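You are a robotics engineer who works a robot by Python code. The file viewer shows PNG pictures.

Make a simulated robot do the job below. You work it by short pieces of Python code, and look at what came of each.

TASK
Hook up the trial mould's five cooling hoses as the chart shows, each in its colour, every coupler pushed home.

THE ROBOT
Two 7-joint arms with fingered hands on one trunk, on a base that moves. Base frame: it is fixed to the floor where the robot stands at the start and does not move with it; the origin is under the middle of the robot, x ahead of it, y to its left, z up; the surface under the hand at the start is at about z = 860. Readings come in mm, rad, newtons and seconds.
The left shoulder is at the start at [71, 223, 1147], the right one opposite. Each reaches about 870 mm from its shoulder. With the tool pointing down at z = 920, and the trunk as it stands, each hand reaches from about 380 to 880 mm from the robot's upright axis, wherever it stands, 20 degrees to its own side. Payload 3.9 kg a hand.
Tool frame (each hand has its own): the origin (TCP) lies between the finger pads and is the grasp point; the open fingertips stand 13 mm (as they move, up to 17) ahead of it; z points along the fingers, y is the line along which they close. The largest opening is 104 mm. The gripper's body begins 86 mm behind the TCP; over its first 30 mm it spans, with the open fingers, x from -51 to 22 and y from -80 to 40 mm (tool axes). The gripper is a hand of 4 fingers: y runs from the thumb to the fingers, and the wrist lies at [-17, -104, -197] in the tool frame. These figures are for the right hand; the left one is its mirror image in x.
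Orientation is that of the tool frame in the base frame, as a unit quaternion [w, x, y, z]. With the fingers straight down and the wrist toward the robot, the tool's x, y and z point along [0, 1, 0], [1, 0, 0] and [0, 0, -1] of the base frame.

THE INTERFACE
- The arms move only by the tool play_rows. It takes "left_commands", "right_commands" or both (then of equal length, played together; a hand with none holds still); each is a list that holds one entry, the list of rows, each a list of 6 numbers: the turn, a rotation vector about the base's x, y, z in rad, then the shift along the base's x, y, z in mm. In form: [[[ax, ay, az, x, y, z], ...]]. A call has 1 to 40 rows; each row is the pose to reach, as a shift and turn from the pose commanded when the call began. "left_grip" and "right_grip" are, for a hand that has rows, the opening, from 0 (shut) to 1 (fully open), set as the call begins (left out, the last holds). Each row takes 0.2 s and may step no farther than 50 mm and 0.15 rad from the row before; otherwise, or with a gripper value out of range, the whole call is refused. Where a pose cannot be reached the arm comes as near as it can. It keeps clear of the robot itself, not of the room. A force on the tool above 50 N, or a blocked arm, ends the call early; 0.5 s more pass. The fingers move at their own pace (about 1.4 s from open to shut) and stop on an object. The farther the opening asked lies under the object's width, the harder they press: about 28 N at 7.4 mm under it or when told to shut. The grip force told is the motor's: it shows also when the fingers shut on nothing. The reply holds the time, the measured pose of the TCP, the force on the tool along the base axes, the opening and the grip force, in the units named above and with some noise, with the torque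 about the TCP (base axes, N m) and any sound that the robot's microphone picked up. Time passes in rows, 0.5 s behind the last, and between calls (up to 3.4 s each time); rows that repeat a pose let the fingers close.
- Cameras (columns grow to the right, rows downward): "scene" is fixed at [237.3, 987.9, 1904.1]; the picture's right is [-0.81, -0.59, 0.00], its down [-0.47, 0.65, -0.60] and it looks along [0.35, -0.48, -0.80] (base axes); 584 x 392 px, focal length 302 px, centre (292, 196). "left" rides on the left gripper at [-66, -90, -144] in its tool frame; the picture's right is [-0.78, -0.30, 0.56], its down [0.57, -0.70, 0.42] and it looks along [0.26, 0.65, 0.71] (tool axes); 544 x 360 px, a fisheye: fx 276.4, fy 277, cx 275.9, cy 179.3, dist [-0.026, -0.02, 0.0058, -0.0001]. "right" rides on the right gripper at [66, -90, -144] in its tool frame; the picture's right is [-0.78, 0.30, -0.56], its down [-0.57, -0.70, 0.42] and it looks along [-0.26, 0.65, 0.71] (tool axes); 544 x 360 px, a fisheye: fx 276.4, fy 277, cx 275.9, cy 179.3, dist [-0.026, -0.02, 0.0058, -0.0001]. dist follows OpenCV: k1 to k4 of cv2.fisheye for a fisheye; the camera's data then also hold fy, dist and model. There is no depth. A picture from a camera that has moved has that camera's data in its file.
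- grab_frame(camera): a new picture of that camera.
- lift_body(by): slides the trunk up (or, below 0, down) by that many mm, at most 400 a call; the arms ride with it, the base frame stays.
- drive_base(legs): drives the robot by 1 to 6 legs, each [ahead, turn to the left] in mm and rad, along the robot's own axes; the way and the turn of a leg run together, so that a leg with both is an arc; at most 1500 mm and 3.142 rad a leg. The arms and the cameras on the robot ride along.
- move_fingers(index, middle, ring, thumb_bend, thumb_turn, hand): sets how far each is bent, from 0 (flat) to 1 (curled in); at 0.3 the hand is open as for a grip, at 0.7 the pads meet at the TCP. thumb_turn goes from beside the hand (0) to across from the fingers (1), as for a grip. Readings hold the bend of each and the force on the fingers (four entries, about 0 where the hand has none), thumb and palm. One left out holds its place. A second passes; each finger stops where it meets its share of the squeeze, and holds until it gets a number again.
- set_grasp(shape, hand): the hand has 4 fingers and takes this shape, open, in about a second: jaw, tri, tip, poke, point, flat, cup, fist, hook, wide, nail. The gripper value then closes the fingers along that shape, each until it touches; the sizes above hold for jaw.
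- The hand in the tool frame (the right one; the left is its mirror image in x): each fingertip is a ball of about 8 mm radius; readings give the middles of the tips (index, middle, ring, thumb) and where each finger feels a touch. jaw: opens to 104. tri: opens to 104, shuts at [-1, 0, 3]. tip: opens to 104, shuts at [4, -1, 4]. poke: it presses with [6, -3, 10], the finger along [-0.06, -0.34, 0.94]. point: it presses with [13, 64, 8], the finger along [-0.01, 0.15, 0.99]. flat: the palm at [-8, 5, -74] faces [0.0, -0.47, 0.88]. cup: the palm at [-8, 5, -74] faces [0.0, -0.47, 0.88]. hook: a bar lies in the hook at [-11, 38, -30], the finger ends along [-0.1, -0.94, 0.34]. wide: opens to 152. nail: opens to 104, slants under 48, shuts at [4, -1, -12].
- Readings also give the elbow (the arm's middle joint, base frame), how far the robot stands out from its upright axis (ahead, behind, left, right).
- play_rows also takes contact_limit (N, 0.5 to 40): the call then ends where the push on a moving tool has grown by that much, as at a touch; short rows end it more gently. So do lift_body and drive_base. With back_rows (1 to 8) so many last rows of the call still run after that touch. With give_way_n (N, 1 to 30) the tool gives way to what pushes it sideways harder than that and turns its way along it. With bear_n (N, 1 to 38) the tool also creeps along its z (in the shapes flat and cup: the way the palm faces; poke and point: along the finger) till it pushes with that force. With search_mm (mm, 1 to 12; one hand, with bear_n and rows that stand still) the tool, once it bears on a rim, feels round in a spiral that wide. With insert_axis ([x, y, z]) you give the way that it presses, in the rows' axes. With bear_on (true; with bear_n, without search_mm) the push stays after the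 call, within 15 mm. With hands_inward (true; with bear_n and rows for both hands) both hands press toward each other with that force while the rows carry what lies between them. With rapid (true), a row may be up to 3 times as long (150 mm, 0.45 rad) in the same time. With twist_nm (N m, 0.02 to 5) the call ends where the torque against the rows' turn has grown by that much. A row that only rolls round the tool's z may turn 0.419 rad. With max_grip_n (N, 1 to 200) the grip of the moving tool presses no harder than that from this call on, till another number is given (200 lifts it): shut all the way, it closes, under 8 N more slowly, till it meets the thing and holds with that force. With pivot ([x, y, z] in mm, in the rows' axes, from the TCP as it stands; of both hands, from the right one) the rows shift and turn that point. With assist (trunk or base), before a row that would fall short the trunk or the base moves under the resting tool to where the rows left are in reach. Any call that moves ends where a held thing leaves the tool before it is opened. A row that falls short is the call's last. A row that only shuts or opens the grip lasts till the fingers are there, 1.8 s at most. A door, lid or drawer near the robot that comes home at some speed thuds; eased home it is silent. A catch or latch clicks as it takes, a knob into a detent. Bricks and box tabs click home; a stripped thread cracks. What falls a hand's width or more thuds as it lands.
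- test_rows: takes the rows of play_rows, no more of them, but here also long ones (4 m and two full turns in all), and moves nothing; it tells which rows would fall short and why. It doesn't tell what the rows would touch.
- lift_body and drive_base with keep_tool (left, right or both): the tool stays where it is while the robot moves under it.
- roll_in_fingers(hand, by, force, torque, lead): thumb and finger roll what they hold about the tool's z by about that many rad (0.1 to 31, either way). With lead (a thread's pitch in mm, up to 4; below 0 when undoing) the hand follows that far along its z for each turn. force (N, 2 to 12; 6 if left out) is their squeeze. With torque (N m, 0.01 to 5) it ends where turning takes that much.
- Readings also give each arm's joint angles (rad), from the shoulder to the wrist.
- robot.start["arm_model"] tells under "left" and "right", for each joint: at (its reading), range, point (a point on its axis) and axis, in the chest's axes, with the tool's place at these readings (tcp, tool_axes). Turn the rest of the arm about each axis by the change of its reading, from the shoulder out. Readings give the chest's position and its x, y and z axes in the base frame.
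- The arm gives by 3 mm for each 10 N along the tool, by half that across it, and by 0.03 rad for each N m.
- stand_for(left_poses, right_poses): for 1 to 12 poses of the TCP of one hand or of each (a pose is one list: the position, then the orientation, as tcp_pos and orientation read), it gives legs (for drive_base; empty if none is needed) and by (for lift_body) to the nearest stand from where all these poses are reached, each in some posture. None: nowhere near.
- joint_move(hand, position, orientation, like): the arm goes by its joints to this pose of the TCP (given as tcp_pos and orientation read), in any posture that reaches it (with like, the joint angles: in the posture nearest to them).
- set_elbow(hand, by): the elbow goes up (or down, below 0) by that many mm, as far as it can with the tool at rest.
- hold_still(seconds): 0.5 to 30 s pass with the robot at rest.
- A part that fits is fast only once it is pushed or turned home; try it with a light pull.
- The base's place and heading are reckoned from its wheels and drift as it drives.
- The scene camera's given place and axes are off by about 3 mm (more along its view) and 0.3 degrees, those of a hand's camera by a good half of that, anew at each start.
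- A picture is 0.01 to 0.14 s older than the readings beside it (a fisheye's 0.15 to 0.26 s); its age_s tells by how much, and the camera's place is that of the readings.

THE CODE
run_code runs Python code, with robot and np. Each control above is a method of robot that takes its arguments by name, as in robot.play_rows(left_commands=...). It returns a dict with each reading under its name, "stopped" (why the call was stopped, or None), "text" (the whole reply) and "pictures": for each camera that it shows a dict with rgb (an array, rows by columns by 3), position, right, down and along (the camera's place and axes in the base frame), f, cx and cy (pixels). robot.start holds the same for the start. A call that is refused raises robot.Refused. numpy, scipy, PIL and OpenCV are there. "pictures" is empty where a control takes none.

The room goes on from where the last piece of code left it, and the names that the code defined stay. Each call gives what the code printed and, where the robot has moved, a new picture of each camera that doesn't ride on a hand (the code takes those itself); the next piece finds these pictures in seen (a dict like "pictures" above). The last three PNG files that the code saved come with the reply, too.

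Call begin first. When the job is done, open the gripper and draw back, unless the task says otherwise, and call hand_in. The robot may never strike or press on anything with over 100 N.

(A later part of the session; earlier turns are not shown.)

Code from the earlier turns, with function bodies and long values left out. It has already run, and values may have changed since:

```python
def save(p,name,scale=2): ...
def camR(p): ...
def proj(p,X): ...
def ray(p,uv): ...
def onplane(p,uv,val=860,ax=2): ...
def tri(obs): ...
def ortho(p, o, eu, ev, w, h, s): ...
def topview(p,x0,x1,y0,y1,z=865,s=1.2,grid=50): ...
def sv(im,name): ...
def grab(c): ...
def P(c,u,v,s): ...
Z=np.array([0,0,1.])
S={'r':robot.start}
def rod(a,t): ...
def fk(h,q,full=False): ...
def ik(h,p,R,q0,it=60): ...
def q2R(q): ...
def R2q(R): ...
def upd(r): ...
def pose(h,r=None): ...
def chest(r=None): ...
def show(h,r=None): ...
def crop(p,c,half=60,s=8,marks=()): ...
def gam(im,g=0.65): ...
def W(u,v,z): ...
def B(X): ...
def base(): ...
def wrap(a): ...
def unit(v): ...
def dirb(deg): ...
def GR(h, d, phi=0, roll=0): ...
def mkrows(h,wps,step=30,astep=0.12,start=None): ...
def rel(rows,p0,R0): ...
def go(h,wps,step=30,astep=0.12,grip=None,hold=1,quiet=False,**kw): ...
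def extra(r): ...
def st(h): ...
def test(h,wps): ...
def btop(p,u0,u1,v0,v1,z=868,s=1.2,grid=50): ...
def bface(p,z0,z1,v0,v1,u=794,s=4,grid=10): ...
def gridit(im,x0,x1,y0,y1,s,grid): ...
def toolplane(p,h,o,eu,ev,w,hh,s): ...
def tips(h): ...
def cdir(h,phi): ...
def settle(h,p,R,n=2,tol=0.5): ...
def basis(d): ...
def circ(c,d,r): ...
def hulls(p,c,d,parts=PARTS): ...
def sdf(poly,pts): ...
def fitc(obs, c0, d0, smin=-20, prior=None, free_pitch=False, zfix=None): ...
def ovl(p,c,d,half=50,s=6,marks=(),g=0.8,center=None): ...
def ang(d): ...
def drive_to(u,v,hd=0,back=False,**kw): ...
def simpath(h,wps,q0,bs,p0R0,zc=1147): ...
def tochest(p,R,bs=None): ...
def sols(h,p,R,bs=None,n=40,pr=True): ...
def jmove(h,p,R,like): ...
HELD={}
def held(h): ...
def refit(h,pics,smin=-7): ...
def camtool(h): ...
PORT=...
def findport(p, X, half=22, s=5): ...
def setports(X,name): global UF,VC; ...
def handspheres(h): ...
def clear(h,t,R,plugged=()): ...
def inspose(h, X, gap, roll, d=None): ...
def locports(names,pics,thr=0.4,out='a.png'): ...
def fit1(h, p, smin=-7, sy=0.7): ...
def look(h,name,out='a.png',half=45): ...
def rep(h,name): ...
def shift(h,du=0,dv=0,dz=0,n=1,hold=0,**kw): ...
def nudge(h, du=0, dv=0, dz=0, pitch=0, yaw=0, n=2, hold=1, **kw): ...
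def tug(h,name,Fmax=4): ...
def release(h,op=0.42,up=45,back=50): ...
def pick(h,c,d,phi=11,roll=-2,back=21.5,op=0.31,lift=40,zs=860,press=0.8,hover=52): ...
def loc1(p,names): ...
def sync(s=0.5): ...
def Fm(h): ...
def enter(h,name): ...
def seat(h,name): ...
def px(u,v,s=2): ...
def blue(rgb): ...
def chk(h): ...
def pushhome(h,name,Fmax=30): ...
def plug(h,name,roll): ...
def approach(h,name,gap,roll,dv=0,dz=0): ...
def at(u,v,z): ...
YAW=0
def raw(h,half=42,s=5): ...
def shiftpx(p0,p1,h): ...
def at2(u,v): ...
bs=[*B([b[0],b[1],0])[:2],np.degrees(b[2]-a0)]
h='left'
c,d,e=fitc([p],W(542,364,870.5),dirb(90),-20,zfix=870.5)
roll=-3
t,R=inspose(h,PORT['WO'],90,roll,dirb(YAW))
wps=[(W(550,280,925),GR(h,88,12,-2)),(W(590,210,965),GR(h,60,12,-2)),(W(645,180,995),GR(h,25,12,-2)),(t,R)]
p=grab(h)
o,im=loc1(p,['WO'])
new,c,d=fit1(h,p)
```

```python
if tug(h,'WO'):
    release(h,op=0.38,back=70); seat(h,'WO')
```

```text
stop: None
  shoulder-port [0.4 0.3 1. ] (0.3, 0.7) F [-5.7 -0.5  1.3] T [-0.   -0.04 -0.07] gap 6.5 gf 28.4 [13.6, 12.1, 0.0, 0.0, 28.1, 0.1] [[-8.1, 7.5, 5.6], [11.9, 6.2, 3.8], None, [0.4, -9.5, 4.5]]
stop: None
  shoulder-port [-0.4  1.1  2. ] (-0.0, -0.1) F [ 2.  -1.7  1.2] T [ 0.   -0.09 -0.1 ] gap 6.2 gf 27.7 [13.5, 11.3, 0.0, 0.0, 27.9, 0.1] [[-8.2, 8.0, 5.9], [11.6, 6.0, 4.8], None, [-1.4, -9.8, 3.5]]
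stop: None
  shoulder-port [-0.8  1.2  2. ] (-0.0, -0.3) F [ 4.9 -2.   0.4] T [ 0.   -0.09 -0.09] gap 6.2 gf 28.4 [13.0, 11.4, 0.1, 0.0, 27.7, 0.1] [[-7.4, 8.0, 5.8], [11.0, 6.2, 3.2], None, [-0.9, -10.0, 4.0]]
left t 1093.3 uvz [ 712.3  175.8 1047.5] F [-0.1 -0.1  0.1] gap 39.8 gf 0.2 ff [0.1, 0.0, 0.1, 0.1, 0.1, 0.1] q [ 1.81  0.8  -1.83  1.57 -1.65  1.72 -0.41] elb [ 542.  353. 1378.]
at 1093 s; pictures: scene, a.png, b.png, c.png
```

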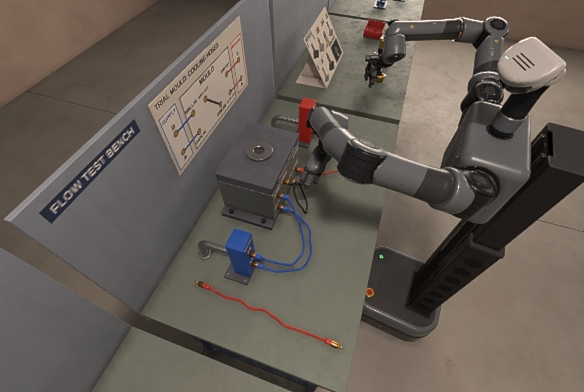

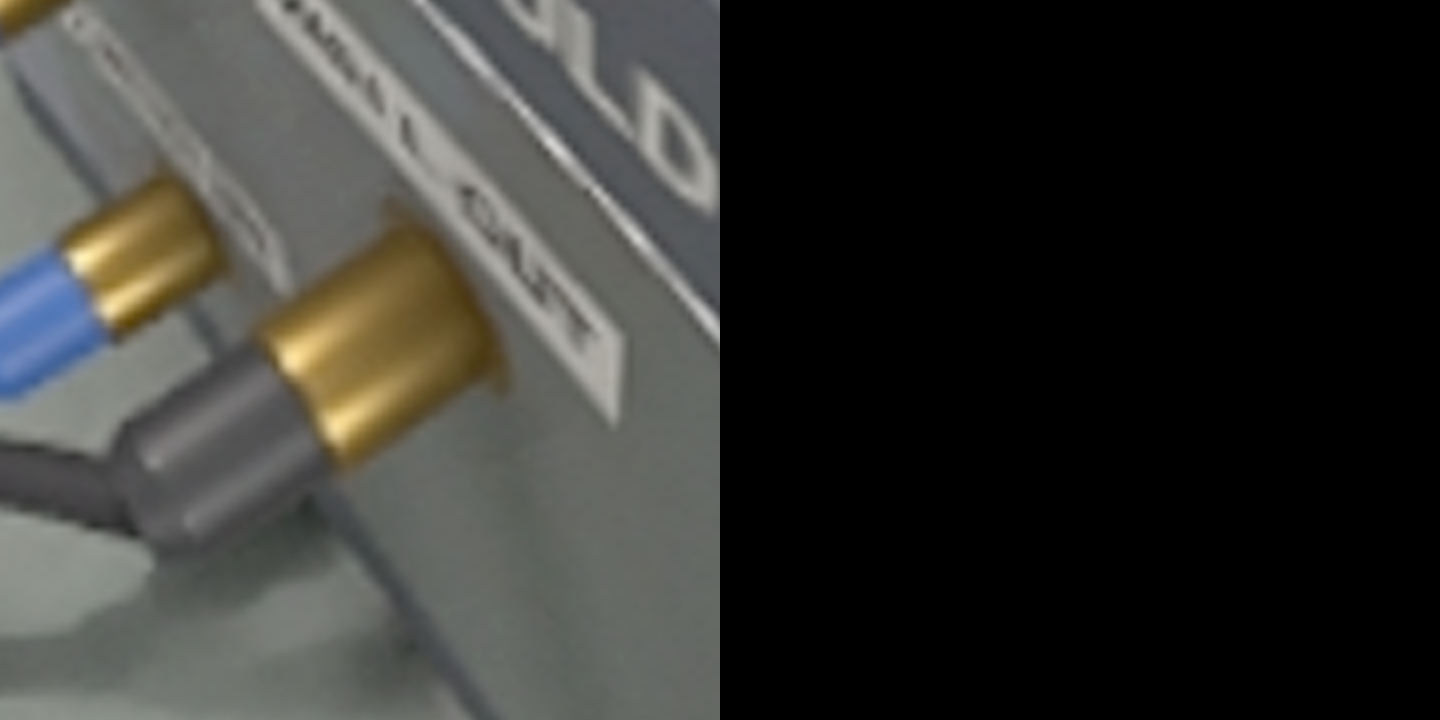

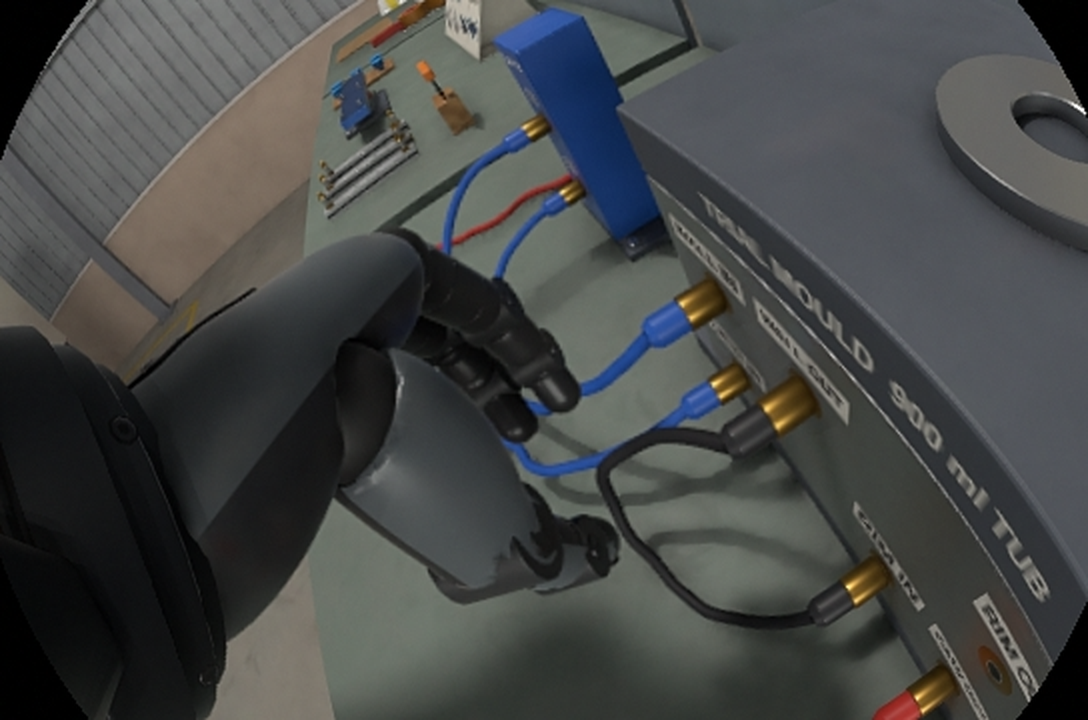

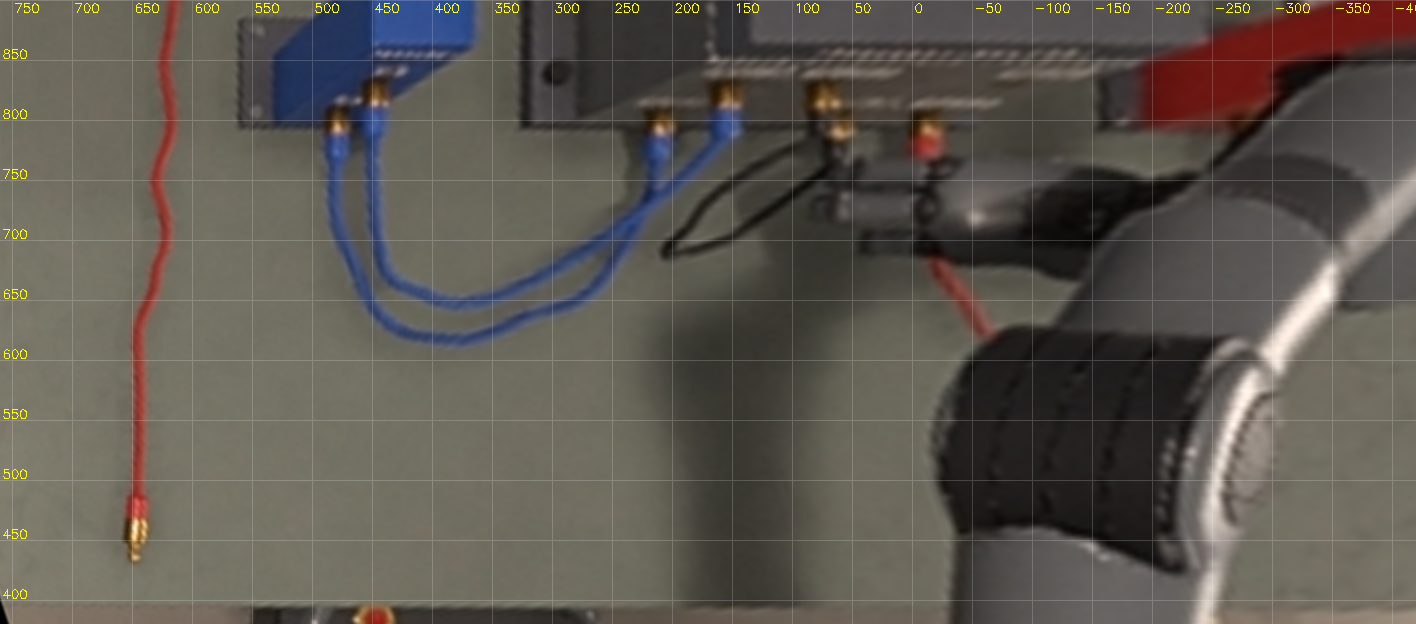

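```python
h='left'
wps=[(W(640,250,1090),GR(h,0,5,0)),(W(560,500,1020),GR(h,5,0,0)),(W(490,648,950),GR(h,0,0,-2)),(W(478,648,872),GR(h,0,0,-2)),(W(470,630,890),GR(h,30,0,0)),(W(465,500,890),GR(h,60,0,0)),(W(465,350,890),GR(h,70,0,0)),(W(470,200,890),GR(h,80,0,0)),(W(480,50,890),GR(h,80,0,0)),(W(500,-50,890),GR(h,80,0,0))]
q=simpath(h,wps,S['r']['left_joint angles'],bs,pose(h),chest()[0][2]); r=test(h,wps)
```

```text
[ 640.  250. 1090.] err 0.0 margin 0.29 [ 1.98  1.13 -1.95  1.92 -1.52  1.72 -0.41]
[ 560.  500. 1020.] err 0.0 margin 0.27 [ 1.27  1.97 -1.56  2.17 -1.94  1.6  -0.84]
[490. 648. 950.] err 0.0 margin 0.34 [ 0.61  2.2  -1.38  2.05 -2.08  1.01 -0.98]
[478. 648. 872.] err 0.0 margin 0.47 [ 0.37  1.98 -1.27  1.95 -2.25  0.97 -0.78]
[470. 630. 890.] err 0.0 margin 0.59 [ 0.29  1.95 -1.1   1.86 -1.87  1.2  -0.61]
[465. 500. 890.] err 0.0 margin 0.48 [ 0.42  1.74 -1.08  1.93 -1.65  1.52 -0.03]
[465. 350. 890.] err 0.0 margin 0.42 [ 0.8   1.44 -1.38  2.   -1.53  1.58  0.49]
[470. 200. 890.] err 0.0 margin 0.47 [ 1.08  1.03 -1.58  1.87 -1.34  1.44  0.91]
[480.  50. 890.] err 0.0 margin 0.58 [ 1.25  0.55 -1.64  1.53 -1.18  1.4   1.04]
[500. -50. 890.] err 0.0 margin 0.55 [ 1.33  0.21 -1.65  1.12 -1.07  1.45  0.98]
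every row is in reach
left fingertips at the last pose, as now bent (base frame): [[464.0, 106.0, 886.0], [466.0, 86.0, 886.0], [502.0, 72.0, 944.0], [521.0, 104.0, 887.0]]
at 1093 s; pictures: scene
```

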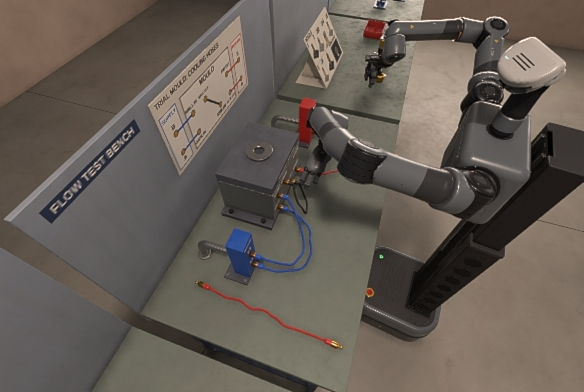

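```python
r=go(h,[(W(640,250,1090),GR(h,0,5,0)),(W(560,500,1030),GR(h,5,0,0)),(W(450,648,960),GR(h,0,0,-2))],step=25,hold=3,grip=0.31); sync(); p=grab(h)
c,d,e=fitc([p],W(460,648,870.5),dirb(180),-20,zfix=870.5); print(B(c),ang(d),e); sv(ovl(p,c,d,60,6),'a.png'); save(p,'b.png'); sv(btop(p,380,700,540,780,868,3,20),'c.png')
```

```text
left t 1098.8 uvz [449.1 648.7 961.8] F [-0.1 -0.  -0.1] gap 31.6 gf 0.0 ff [0.0, 0.0, 0.1, 0.1, 0.1, 0.0] q [ 1.3   2.41 -1.99  2.16 -2.25  1.12 -1.14] elb [ 175.  556. 1383.]
[458.598 648.613 870.5  ] (175.8, 0.0) 0.16391220525067857
at 1099 s; pictures: scene, a.png, b.png, c.png
```

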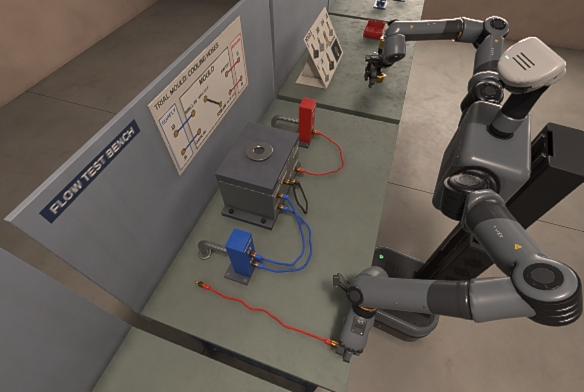

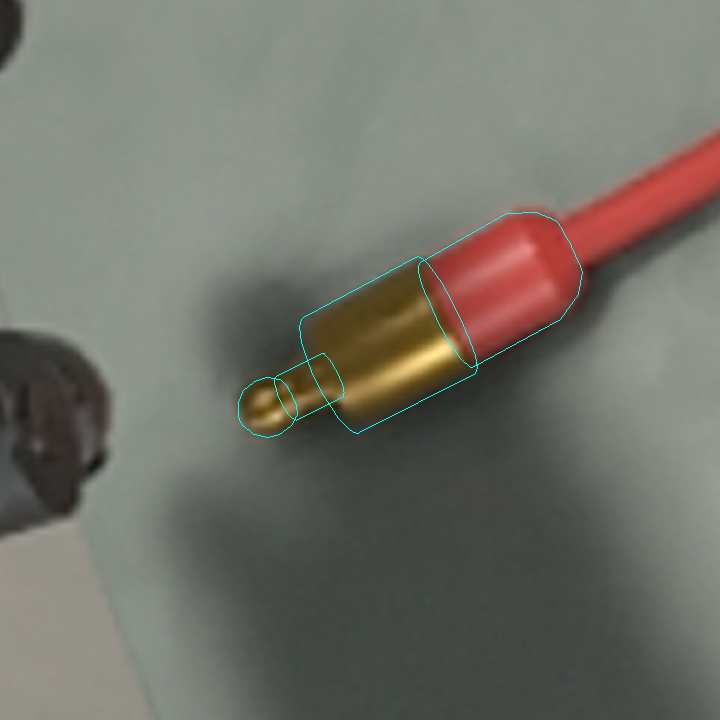

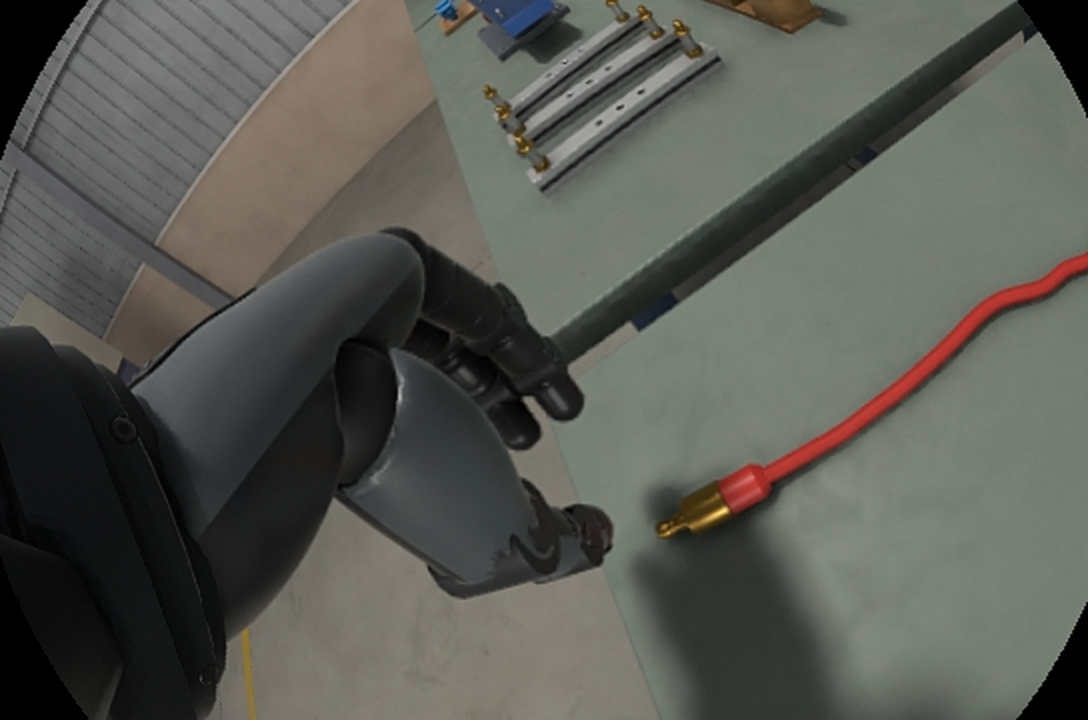

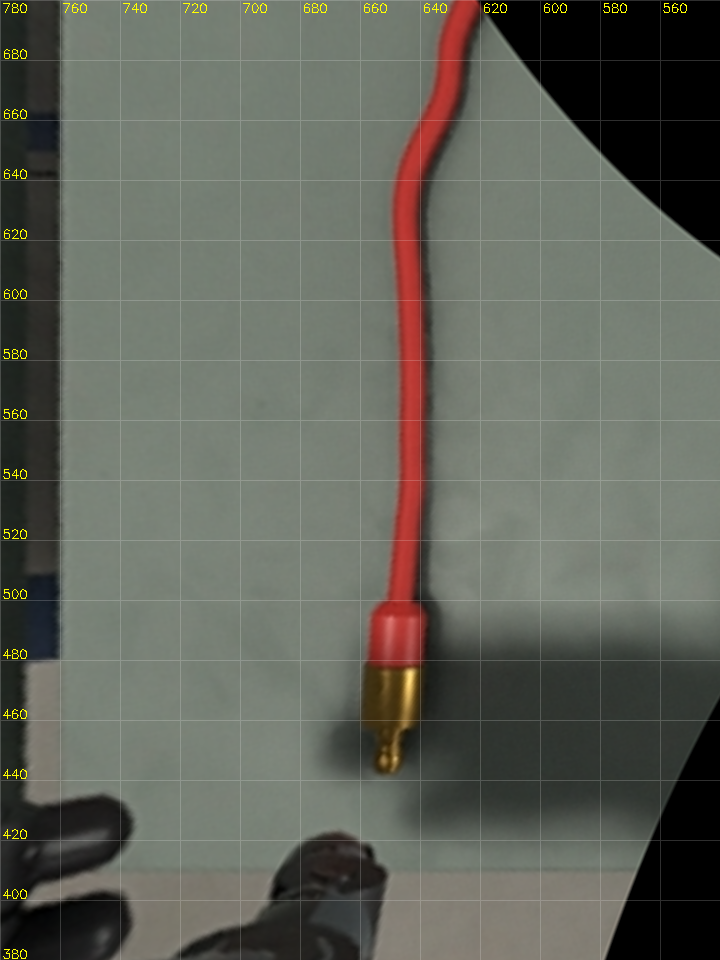

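```python
R=GR(h,-d,1,-2); t=c-20*d; t[2]=915
r=go(h,(t,R),step=8,hold=2,contact_limit=4); t[2]=885
r=go(h,(t,R),step=5,hold=1,contact_limit=3); settle(h,t,R,2,0.8); print(tips(h).round(1)); i1=ovl(grab(h),c,d,60,4)
if not r['stopped']:
    t2=t.copy(); t2[2]=868
    r=go(h,(t2,R),step=2,contact_limit=1.5,hold=0,quiet=True); print(tips(h).round(1),B(pose(h)[0]))
    if pose(h)[0][2]<877:
        r=upd(robot.play_rows(**{h+'_commands':[[[0,0,0,0,0,-1.0]]*6],h+'_grip':0})); st(h); extra(r); print(r.get(h+'_touch'))
        t,R=pose(h); HELD[h]=(R.T@(c-t),R.T@d); i2=ovl(grab(h),c,d,60,4)
        r=go(h,(t+15*Z,None),step=5,hold=2); print(r.get(h+'_touch')); i3=ovl(grab(h),*held(h),60,4)
        sv(np.hstack([i1,i2,i3]),'a.png')
```

```text
left t 1102.2 uvz [478.7 647.8 912.8] F [ 0.1 -0.1  0.3] gap 31.6 gf 0.1 ff [0.0, 0.0, 0.0, 0.1, 0.0, 0.0] q [ 1.29  2.18 -2.08  2.05 -2.33  1.02 -1.  ] elb [ 237.  574. 1372.]
left t 1104.0 uvz [478.3 645.9 885.7] F [ 0.   0.4 -0.2] gap 31.6 gf 0.1 ff [0.1, 0.0, 0.1, 0.0, 0.0, 0.0] q [ 1.26  2.07 -2.12  2.   -2.37  0.98 -0.88] elb [ 269.  577. 1366.]
[[489.9 670.3 881.7]
 [470.8 672.3 881.2]
 [448.1 640.5 937.9]
 [477.4 623.4 881.1]]
!! stopped in row 8 (left hand): the force on the tool changed by as much as was asked; the commanded pose now lies on the row's line, as far along as the tool got err 6.7 0.3 left rows 0
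  >> stopped in row 8 (left hand): the force on the tool changed by as much as was asked; the commanded pose now lies on the row's line, as far along as the tool got
[[489.3 669.6 871.6]
 [470.3 671.5 871.1]
 [447.5 639.7 927.8]
 [476.8 622.6 871. ]] [478.868 646.336 874.6  ]
left t 1108.9 uvz [478.8 646.7 874.4] F [ 0.  -0.7  3.3] gap 9.1 gf 28.3 ff [14.8, 13.0, 0.0, 0.0, 29.0, 0.1] q [ 1.24  2.03 -2.13  1.98 -2.39  0.96 -0.83] elb [ 279.  579. 1364.]
[[-8.5, 8.4, 4.6], [10.1, 9.1, 3.3], None, [0.6, -9.2, 4.7]]
left t 1110.0 uvz [478.2 647.2 888.2] F [-0.1  0.  -0.8] gap 9.0 gf 28.1 ff [14.5, 13.2, 0.1, 0.0, 28.0, 0.1] q [ 1.24  2.08 -2.1   2.   -2.37  0.98 -0.89] elb [ 263.  579. 1366.]
[[-8.5, 7.3, 5.4], [11.3, 8.4, 4.8], None, [0.5, -8.4, 3.6]]
at 1110 s; pictures: scene, a.png
```

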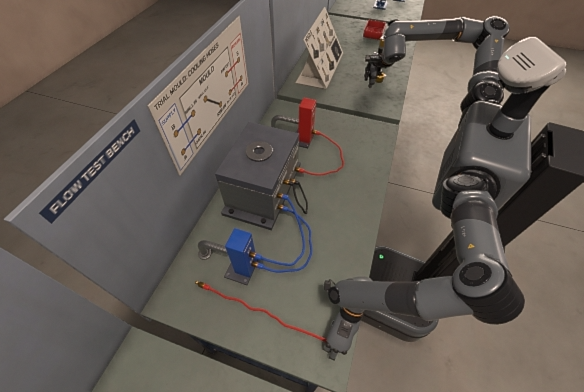

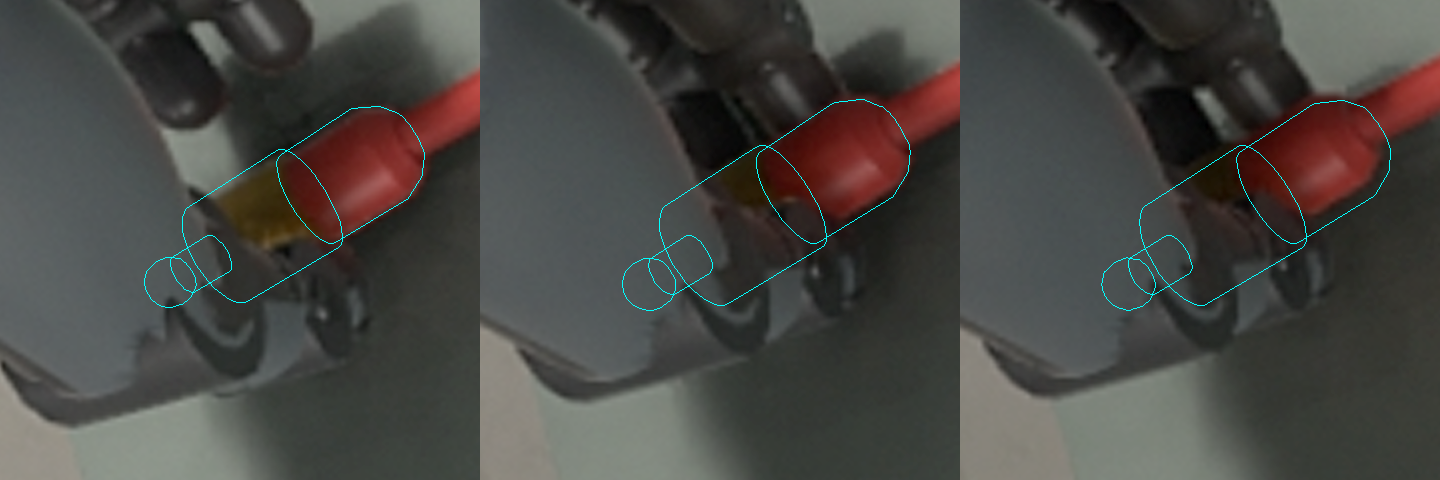

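```python
r=go(h,[(W(465,620,888),GR(h,15,0,-2)),(W(462,520,888),GR(h,55,0,-2)),(W(462,400,888),GR(h,70,0,-2))],step=10,astep=0.08,hold=2,contact_limit=3); print(r.get(h+'_touch'))
sync(); p=grab(h); save(p,'b.png'); sv(btop(grab('scene'),380,1000,-20,760,868,1.5),'c.png')
```

```text
left t 1120.7 uvz [461.8 400.  888.7] F [ 0.1 -0.2 -0.4] gap 8.9 gf 28.0 ff [14.9, 12.7, 0.0, 0.0, 27.9, 0.0] q [ 1.28  1.52 -2.    1.96 -1.42  1.39  0.33] elb [ 416.  548. 1317.]
[[-8.2, 7.7, 5.3], [10.6, 9.4, 3.8], None, [1.5, -8.8, 3.7]]
at 1121 s; pictures: scene, b.png, c.png
```

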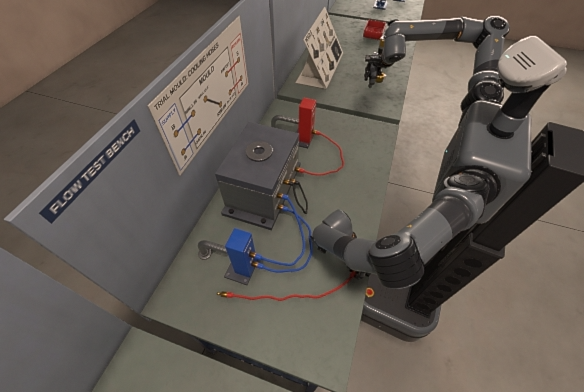

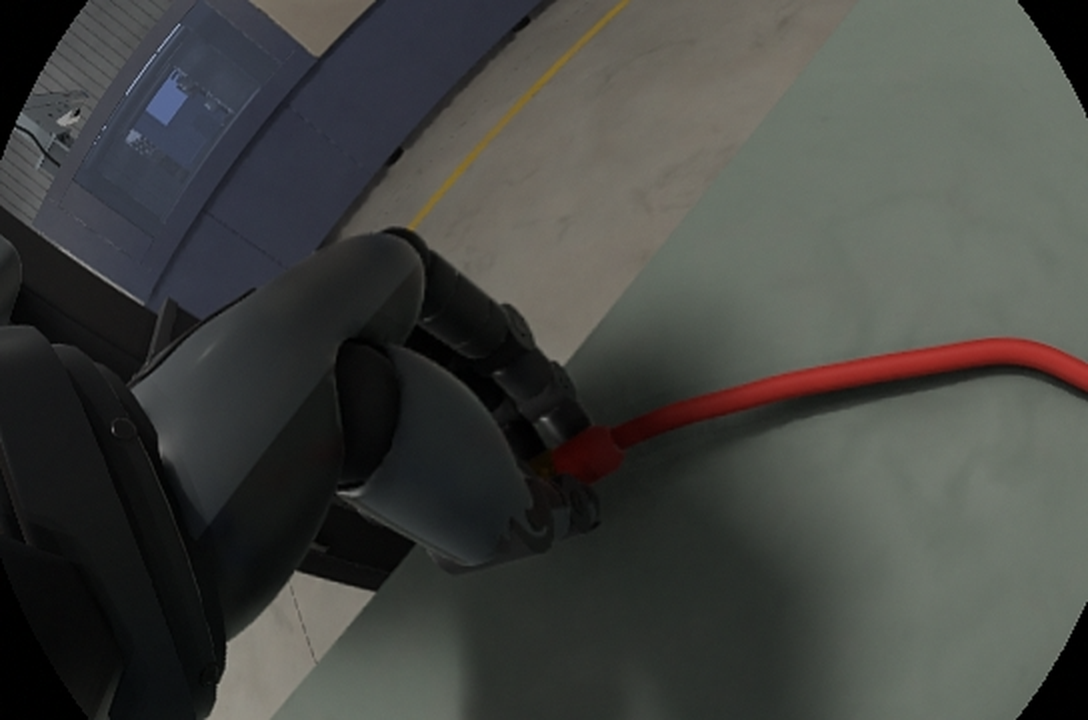

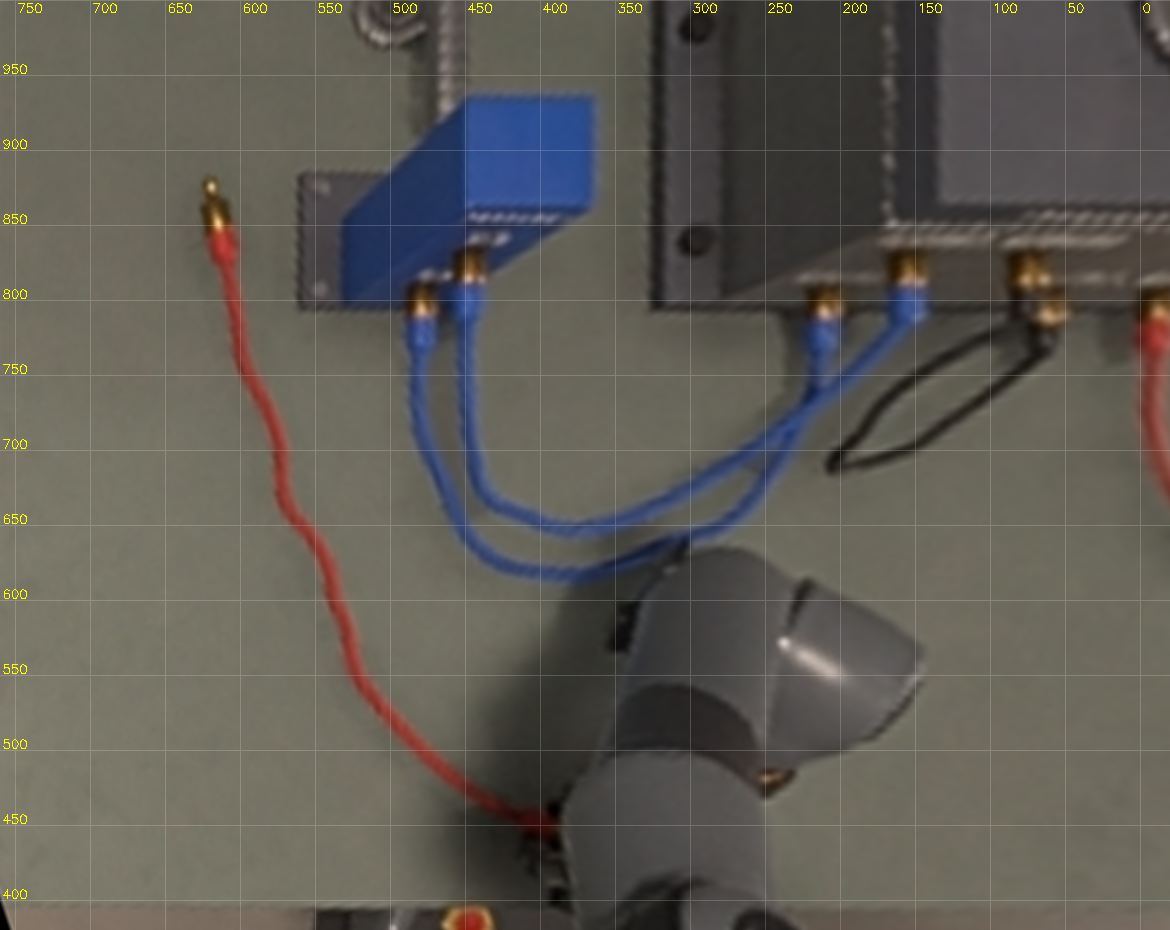

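```python
r=go(h,[(W(465,150,888),GR(h,80,0,-2))],step=10,astep=0.08,hold=2,contact_limit=3); print(r.get(h+'_touch'))
sv(btop(grab('scene'),380,1000,-20,760,868,1.5),'c.png')
```

```text
left t 1131.8 uvz [466.7 150.5 886.4] F [ 0.3  0.3 -0.6] gap 8.8 gf 27.6 ff [15.3, 10.8, 0.0, 0.0, 26.7, 0.1] q [ 1.32  0.85 -1.83  1.78 -1.13  1.29  0.92] elb [ 537.  414. 1252.]
[[-8.1, 7.6, 5.1], [10.9, 9.0, 3.7], None, [0.1, -10.3, 4.1]]
at 1132 s; pictures: scene, c.png
```

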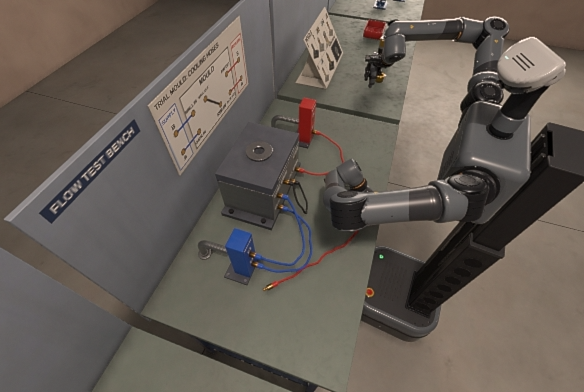

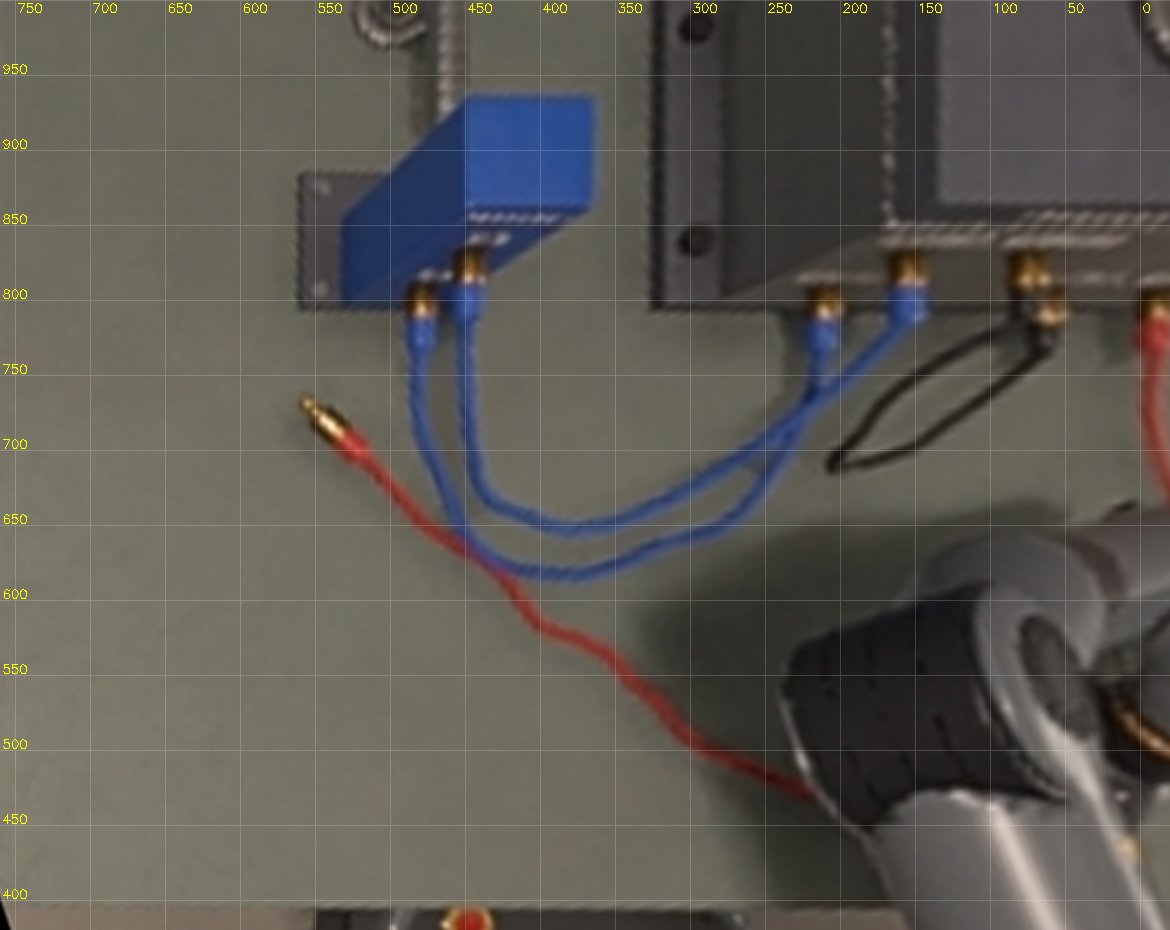

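```python
r=go(h,[(W(468,40,888),GR(h,82,0,-2)),(W(490,-40,888),GR(h,84,0,-2))],step=8,astep=0.08,hold=2,contact_limit=3); print(r.get(h+'_touch'))
if not r['stopped']:
    t,R=pose(h); t[2]=868
    r=go(h,(t,R),step=2,contact_limit=1.5,hold=0); print(tips(h).round(1))
    c,d=held(h); print(B(c),ang(d))
    r=upd(robot.play_rows(**{h+'_commands':[[[0,0,0,0,0,0.5]]*5],h+'_grip':0.36})); extra(r)
    sync(); i1=ovl(grab(h),c,d,60,4)
    r=go(h,(pose(h)[0]+70*Z,None),step=8,hold=2); i2=ovl(grab(h),c,d,60,4); sv(np.hstack([i1,i2]),'a.png')
sv(btop(grab('scene'),380,900,-420,760,868,1.2),'c.png')
```

```text
left t 1140.1 uvz [488.5 -40.2 888.7] F [-0.   0.2 -0.1] gap 8.8 gf 28.0 ff [14.8, 11.4, 0.1, 0.1, 26.6, 0.0] q [ 1.36  0.26 -1.72  1.19 -0.97  1.39  1.02] elb [ 544.  245. 1209.]
[[-8.0, 7.8, 4.4], [11.5, 9.5, 3.3], None, [1.7, -10.6, 4.2]]
!! stopped in row 10 (left hand): the force on the tool changed by as much as was asked; the commanded pose now lies on the row's line, as far along as the tool got err 8.1 0.1 left rows 0
left t 1142.6 uvz [487.7 -38.8 875.9] F [-0.2 -0.2  0.7] gap 8.7 gf 27.9 ff [14.6, 12.8, 0.1, 0.1, 27.5, 0.0] q [ 1.34  0.24 -1.73  1.16 -0.98  1.38  1.  ] elb [ 543.  240. 1203.]
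  >> stopped in row 10 (left hand): the force on the tool changed by as much as was asked; the commanded pose now lies on the row's line, as far along as the tool got
[[477.  -29.4 872.1]
 [472.1 -48.3 872.4]
 [491.5 -69.9 940.5]
 [502.  -41.3 872.6]]
[485.208 -58.95  872.29 ] (-95.9, 0.8)
left t 1147.5 uvz [489.  -39.2 945.9] F [ 0.5 -0.   0.4] gap 37.6 gf 0.0 ff [0.1, 0.0, 0.1, 0.0, 0.1, 0.1] q [ 1.44  0.33 -1.66  1.3  -0.93  1.44  1.09] elb [ 553.  255. 1242.]
at 1148 s; pictures: scene, a.png, c.png
```

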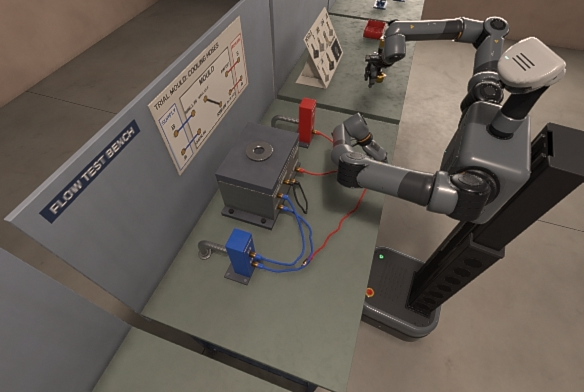

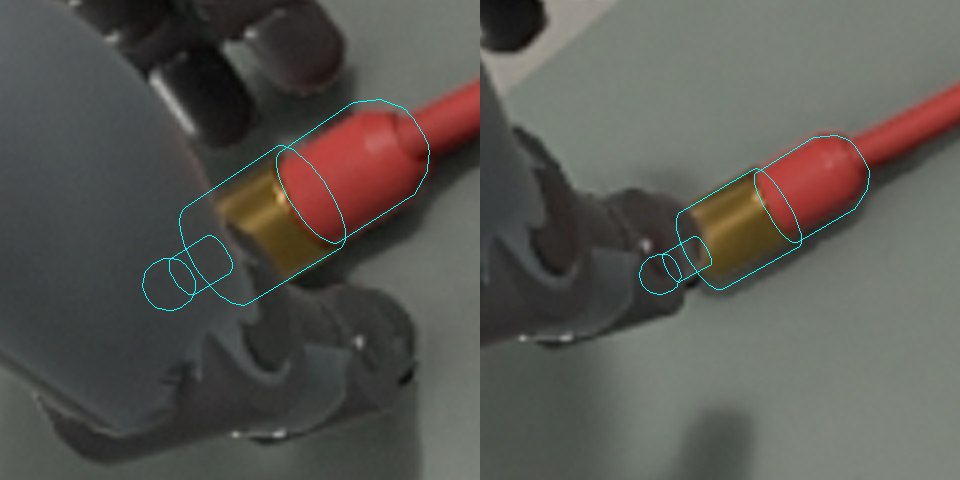

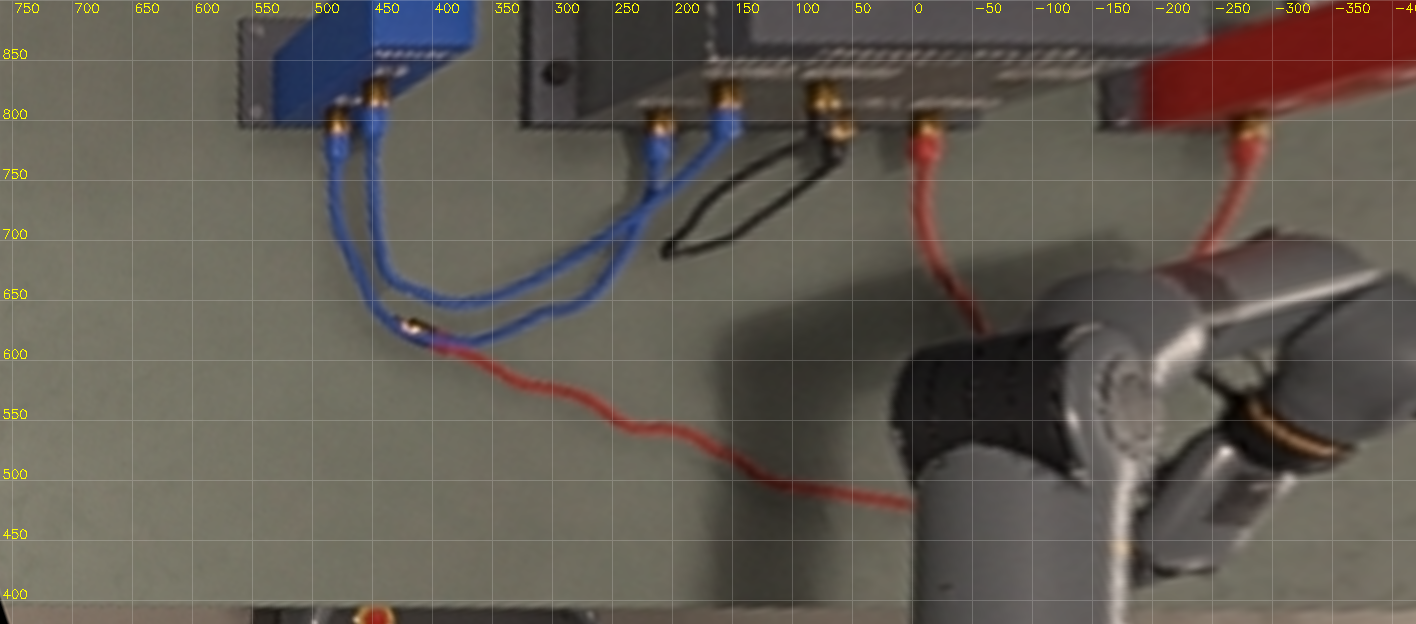

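```python
c0,d0=c.copy(),d.copy()
h='left'
r=go(h,[(W(500,100,1020),GR(h,70,0,0)),(W(560,420,1020),GR(h,20,0,0))],step=25,hold=2); sync(); p=grab(h); save(p,'b.png')
r=go(h,[(W(600,560,1100),GR(h,0,0,0))],step=25,hold=1)
h='right'
t=c0-28*d0; t[2]=945
wps=[(W(560,-250,1080),GR(h,-30,8,0)),(W(495,-50,1000),GR(h,-96,11,-2)),(t,GR(h,-96,11,-2))]
simpath(h,wps,S['r']['right_joint angles'],bs,pose(h),chest()[0][2]); r=test(h,wps)
if 'every row' in r['text']:
    r=go(h,wps,step=25,hold=3,grip=0.31); sync(); p=grab(h)
    c,d,e=fitc([p],np.r_[c0[:2],870.5],dirb(-96),-20,zfix=870.5); print(B(c),ang(d),e); sv(ovl(p,c,d,60,6),'a.png')
```

```text
left t 1152.6 uvz [ 557.3  419.8 1018.7] F [ 0.4 -0.  -0.1] gap 37.7 gf 0.0 ff [0.0, 0.0, 0.0, 0.1, 0.0, 0.0] q [ 1.48  1.69 -1.72  2.12 -1.73  1.77 -0.41] elb [ 382.  555. 1356.]
left t 1155.1 uvz [ 602.1  559.7 1100. ] F [ 0.7  0.3 -0.5] gap 37.7 gf 0.0 ff [0.1, 0.0, 0.0, 0.0, 0.0, 0.0] q [ 1.57  2.08 -1.66  2.   -1.92  1.64 -1.25] elb [ 273.  576. 1370.]
[ 560. -250. 1080.] err 0.0 margin 0.18 [ 1.83  1.37 -1.86  1.97 -1.6   1.82 -0.27]
[ 495.  -50. 1000.] err 0.0 margin 0.21 [ 1.6   0.86 -1.83  1.74 -0.93  1.55  1.03]
[488. -31. 945.] err 0.0 margin 0.52 [ 1.48  0.74 -1.82  1.66 -1.01  1.49  1.06]
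every row is in reach
right fingertips at the last pose, as now bent (base frame): [[454.0, 101.0, 943.0], [450.0, 120.0, 940.0], [476.0, 156.0, 992.0], [500.0, 119.0, 941.0]]
right t 1159.9 uvz [489.  -32.9 944.9] F [0.2 0.3 0. ] gap 31.8 gf 0.0 ff [0.0, 0.1, 0.0, 0.0, 0.0, 0.0] q [ 1.47  0.74 -1.81  1.65 -1.03  1.5   1.05] elb [ 478. -271. 1282.]
[483.6   -61.305 870.5  ] (-98.3, 0.0) 0.1316887930211338
at 1160 s; pictures: scene, b.png, a.png
```

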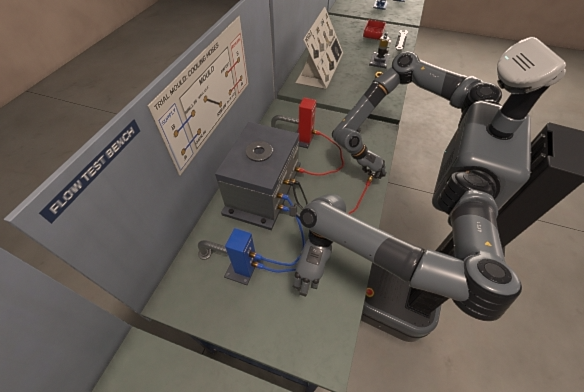

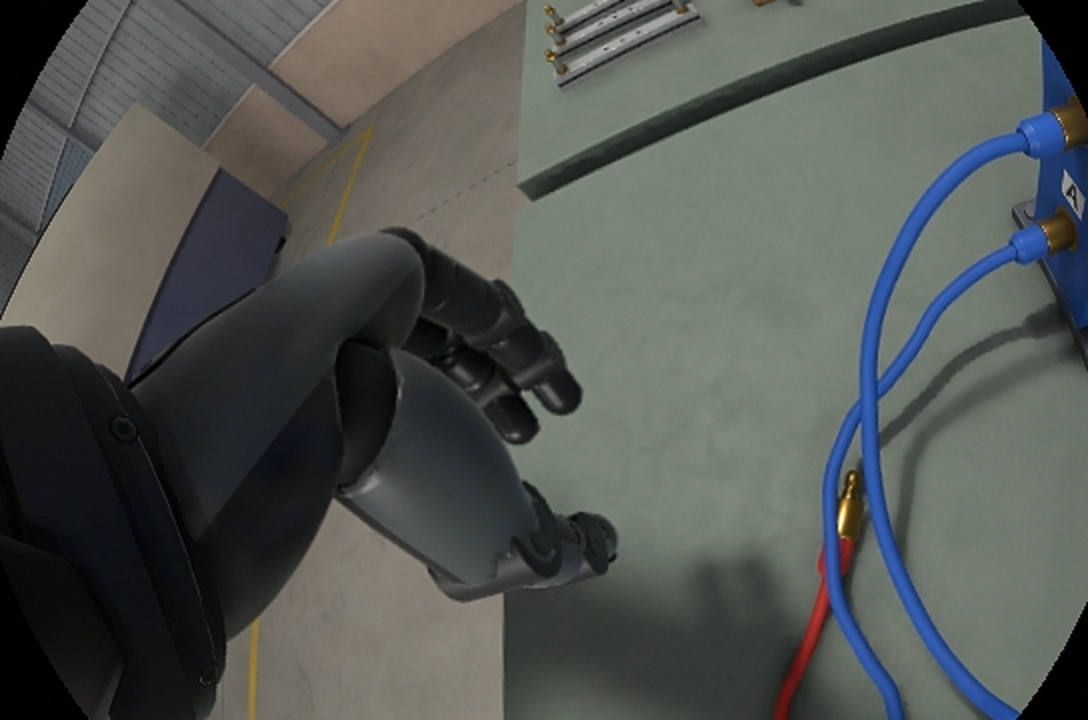

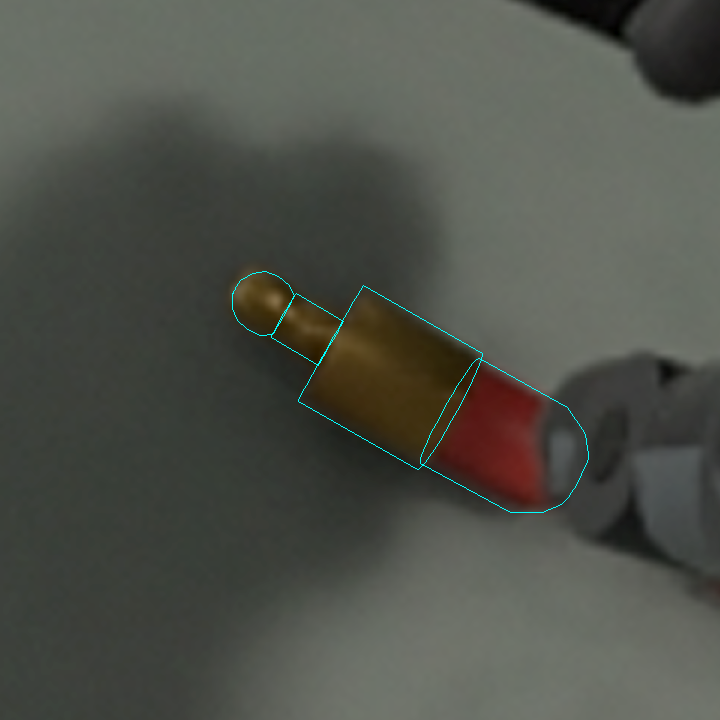

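```python
ok=pick(h,c,d,phi=11,lift=22); print(ok)
if ok:
    r=go(h,[(W(485,-150,897),GR(h,-92,11,0)),(W(500,-260,897),GR(h,-85,11,0))],step=8,astep=0.08,hold=1,contact_limit=3); print(r.get(h+'_touch'))
    sv(btop(grab('scene'),380,900,-420,760,868,1.2),'c.png'); sync(); p=grab(h); new,c,d=fit1(h,p); sv(ovl(p,c,d,45,6),'b.png')
```

```text
fit [484.466 -60.87  870.5  ] (-97.7, 0.0) 0.105
!! stopped in row 7 (right hand): the force on the tool changed by as much as was asked; the commanded pose now lies on the row's line, as far along as the tool got err 4.9 0.4 left rows 0
  >> stopped in row 7 (right hand): the force on the tool changed by as much as was asked; the commanded pose now lies on the row's line, as far along as the tool got
[[461.7, -45.0, 873.3], [464.5, -26.3, 869.8], [511.5, -43.5, 870.7]] [-0.1 -0.   4.9]
right t 1169.6 uvz [487.3 -39.3 874.6] F [-0.3  0.1  2.1] gap 12.1 gf 27.9 ff [12.8, 13.9, 0.0, 0.0, 24.8, 0.0] q [ 1.35  0.67 -1.86  1.52 -1.08  1.42  1.  ] elb [ 477. -261. 1240.]
[[7.6, 11.1, 5.3], [-11.4, 9.2, 4.0], None, [0.4, -8.7, 2.5]]
held (array([20.419,  4.672,  8.393]), array([0.979, 0.065, 0.195])) 0.102
right t 1170.7 uvz [489.  -39.7 896.6] F [-0.7  0.3 -0.1] gap 11.2 gf 20.2 ff [9.0, 8.4, 0.0, 0.0, 17.2, 0.0] q [ 1.38  0.71 -1.84  1.57 -1.07  1.44  1.03] elb [ 475. -267. 1254.]
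[[8.1, 9.9, 5.3], [-11.1, 8.1, 2.5], None, [1.1, -7.7, 3.7]]
held (array([20.25 ,  3.254,  9.302]), array([0.98 , 0.088, 0.179])) 0.108 world [482.624 -60.705 891.514] (-102.9, 1.0)
True
right t 1180.0 uvz [ 497.9 -261.4  895.7] F [-0.4  0.  -0.9] gap 11.5 gf 19.8 ff [9.6, 7.8, 0.0, 0.0, 17.4, 0.1] q [ 1.39  1.18 -1.96  1.66 -1.34  1.51  0.49] elb [ 392. -367. 1299.]
[[7.8, 9.6, 4.8], [-11.2, 7.4, 3.5], None, [1.5, -9.2, 3.9]]
held (array([18.737,  3.94 ,  8.497]), array([0.98 , 0.082, 0.182])) 0.103 world [ 495.612 -281.432  890.803] (-89.9, 0.4)
at 1181 s; pictures: scene, a.png, c.png, b.png
```

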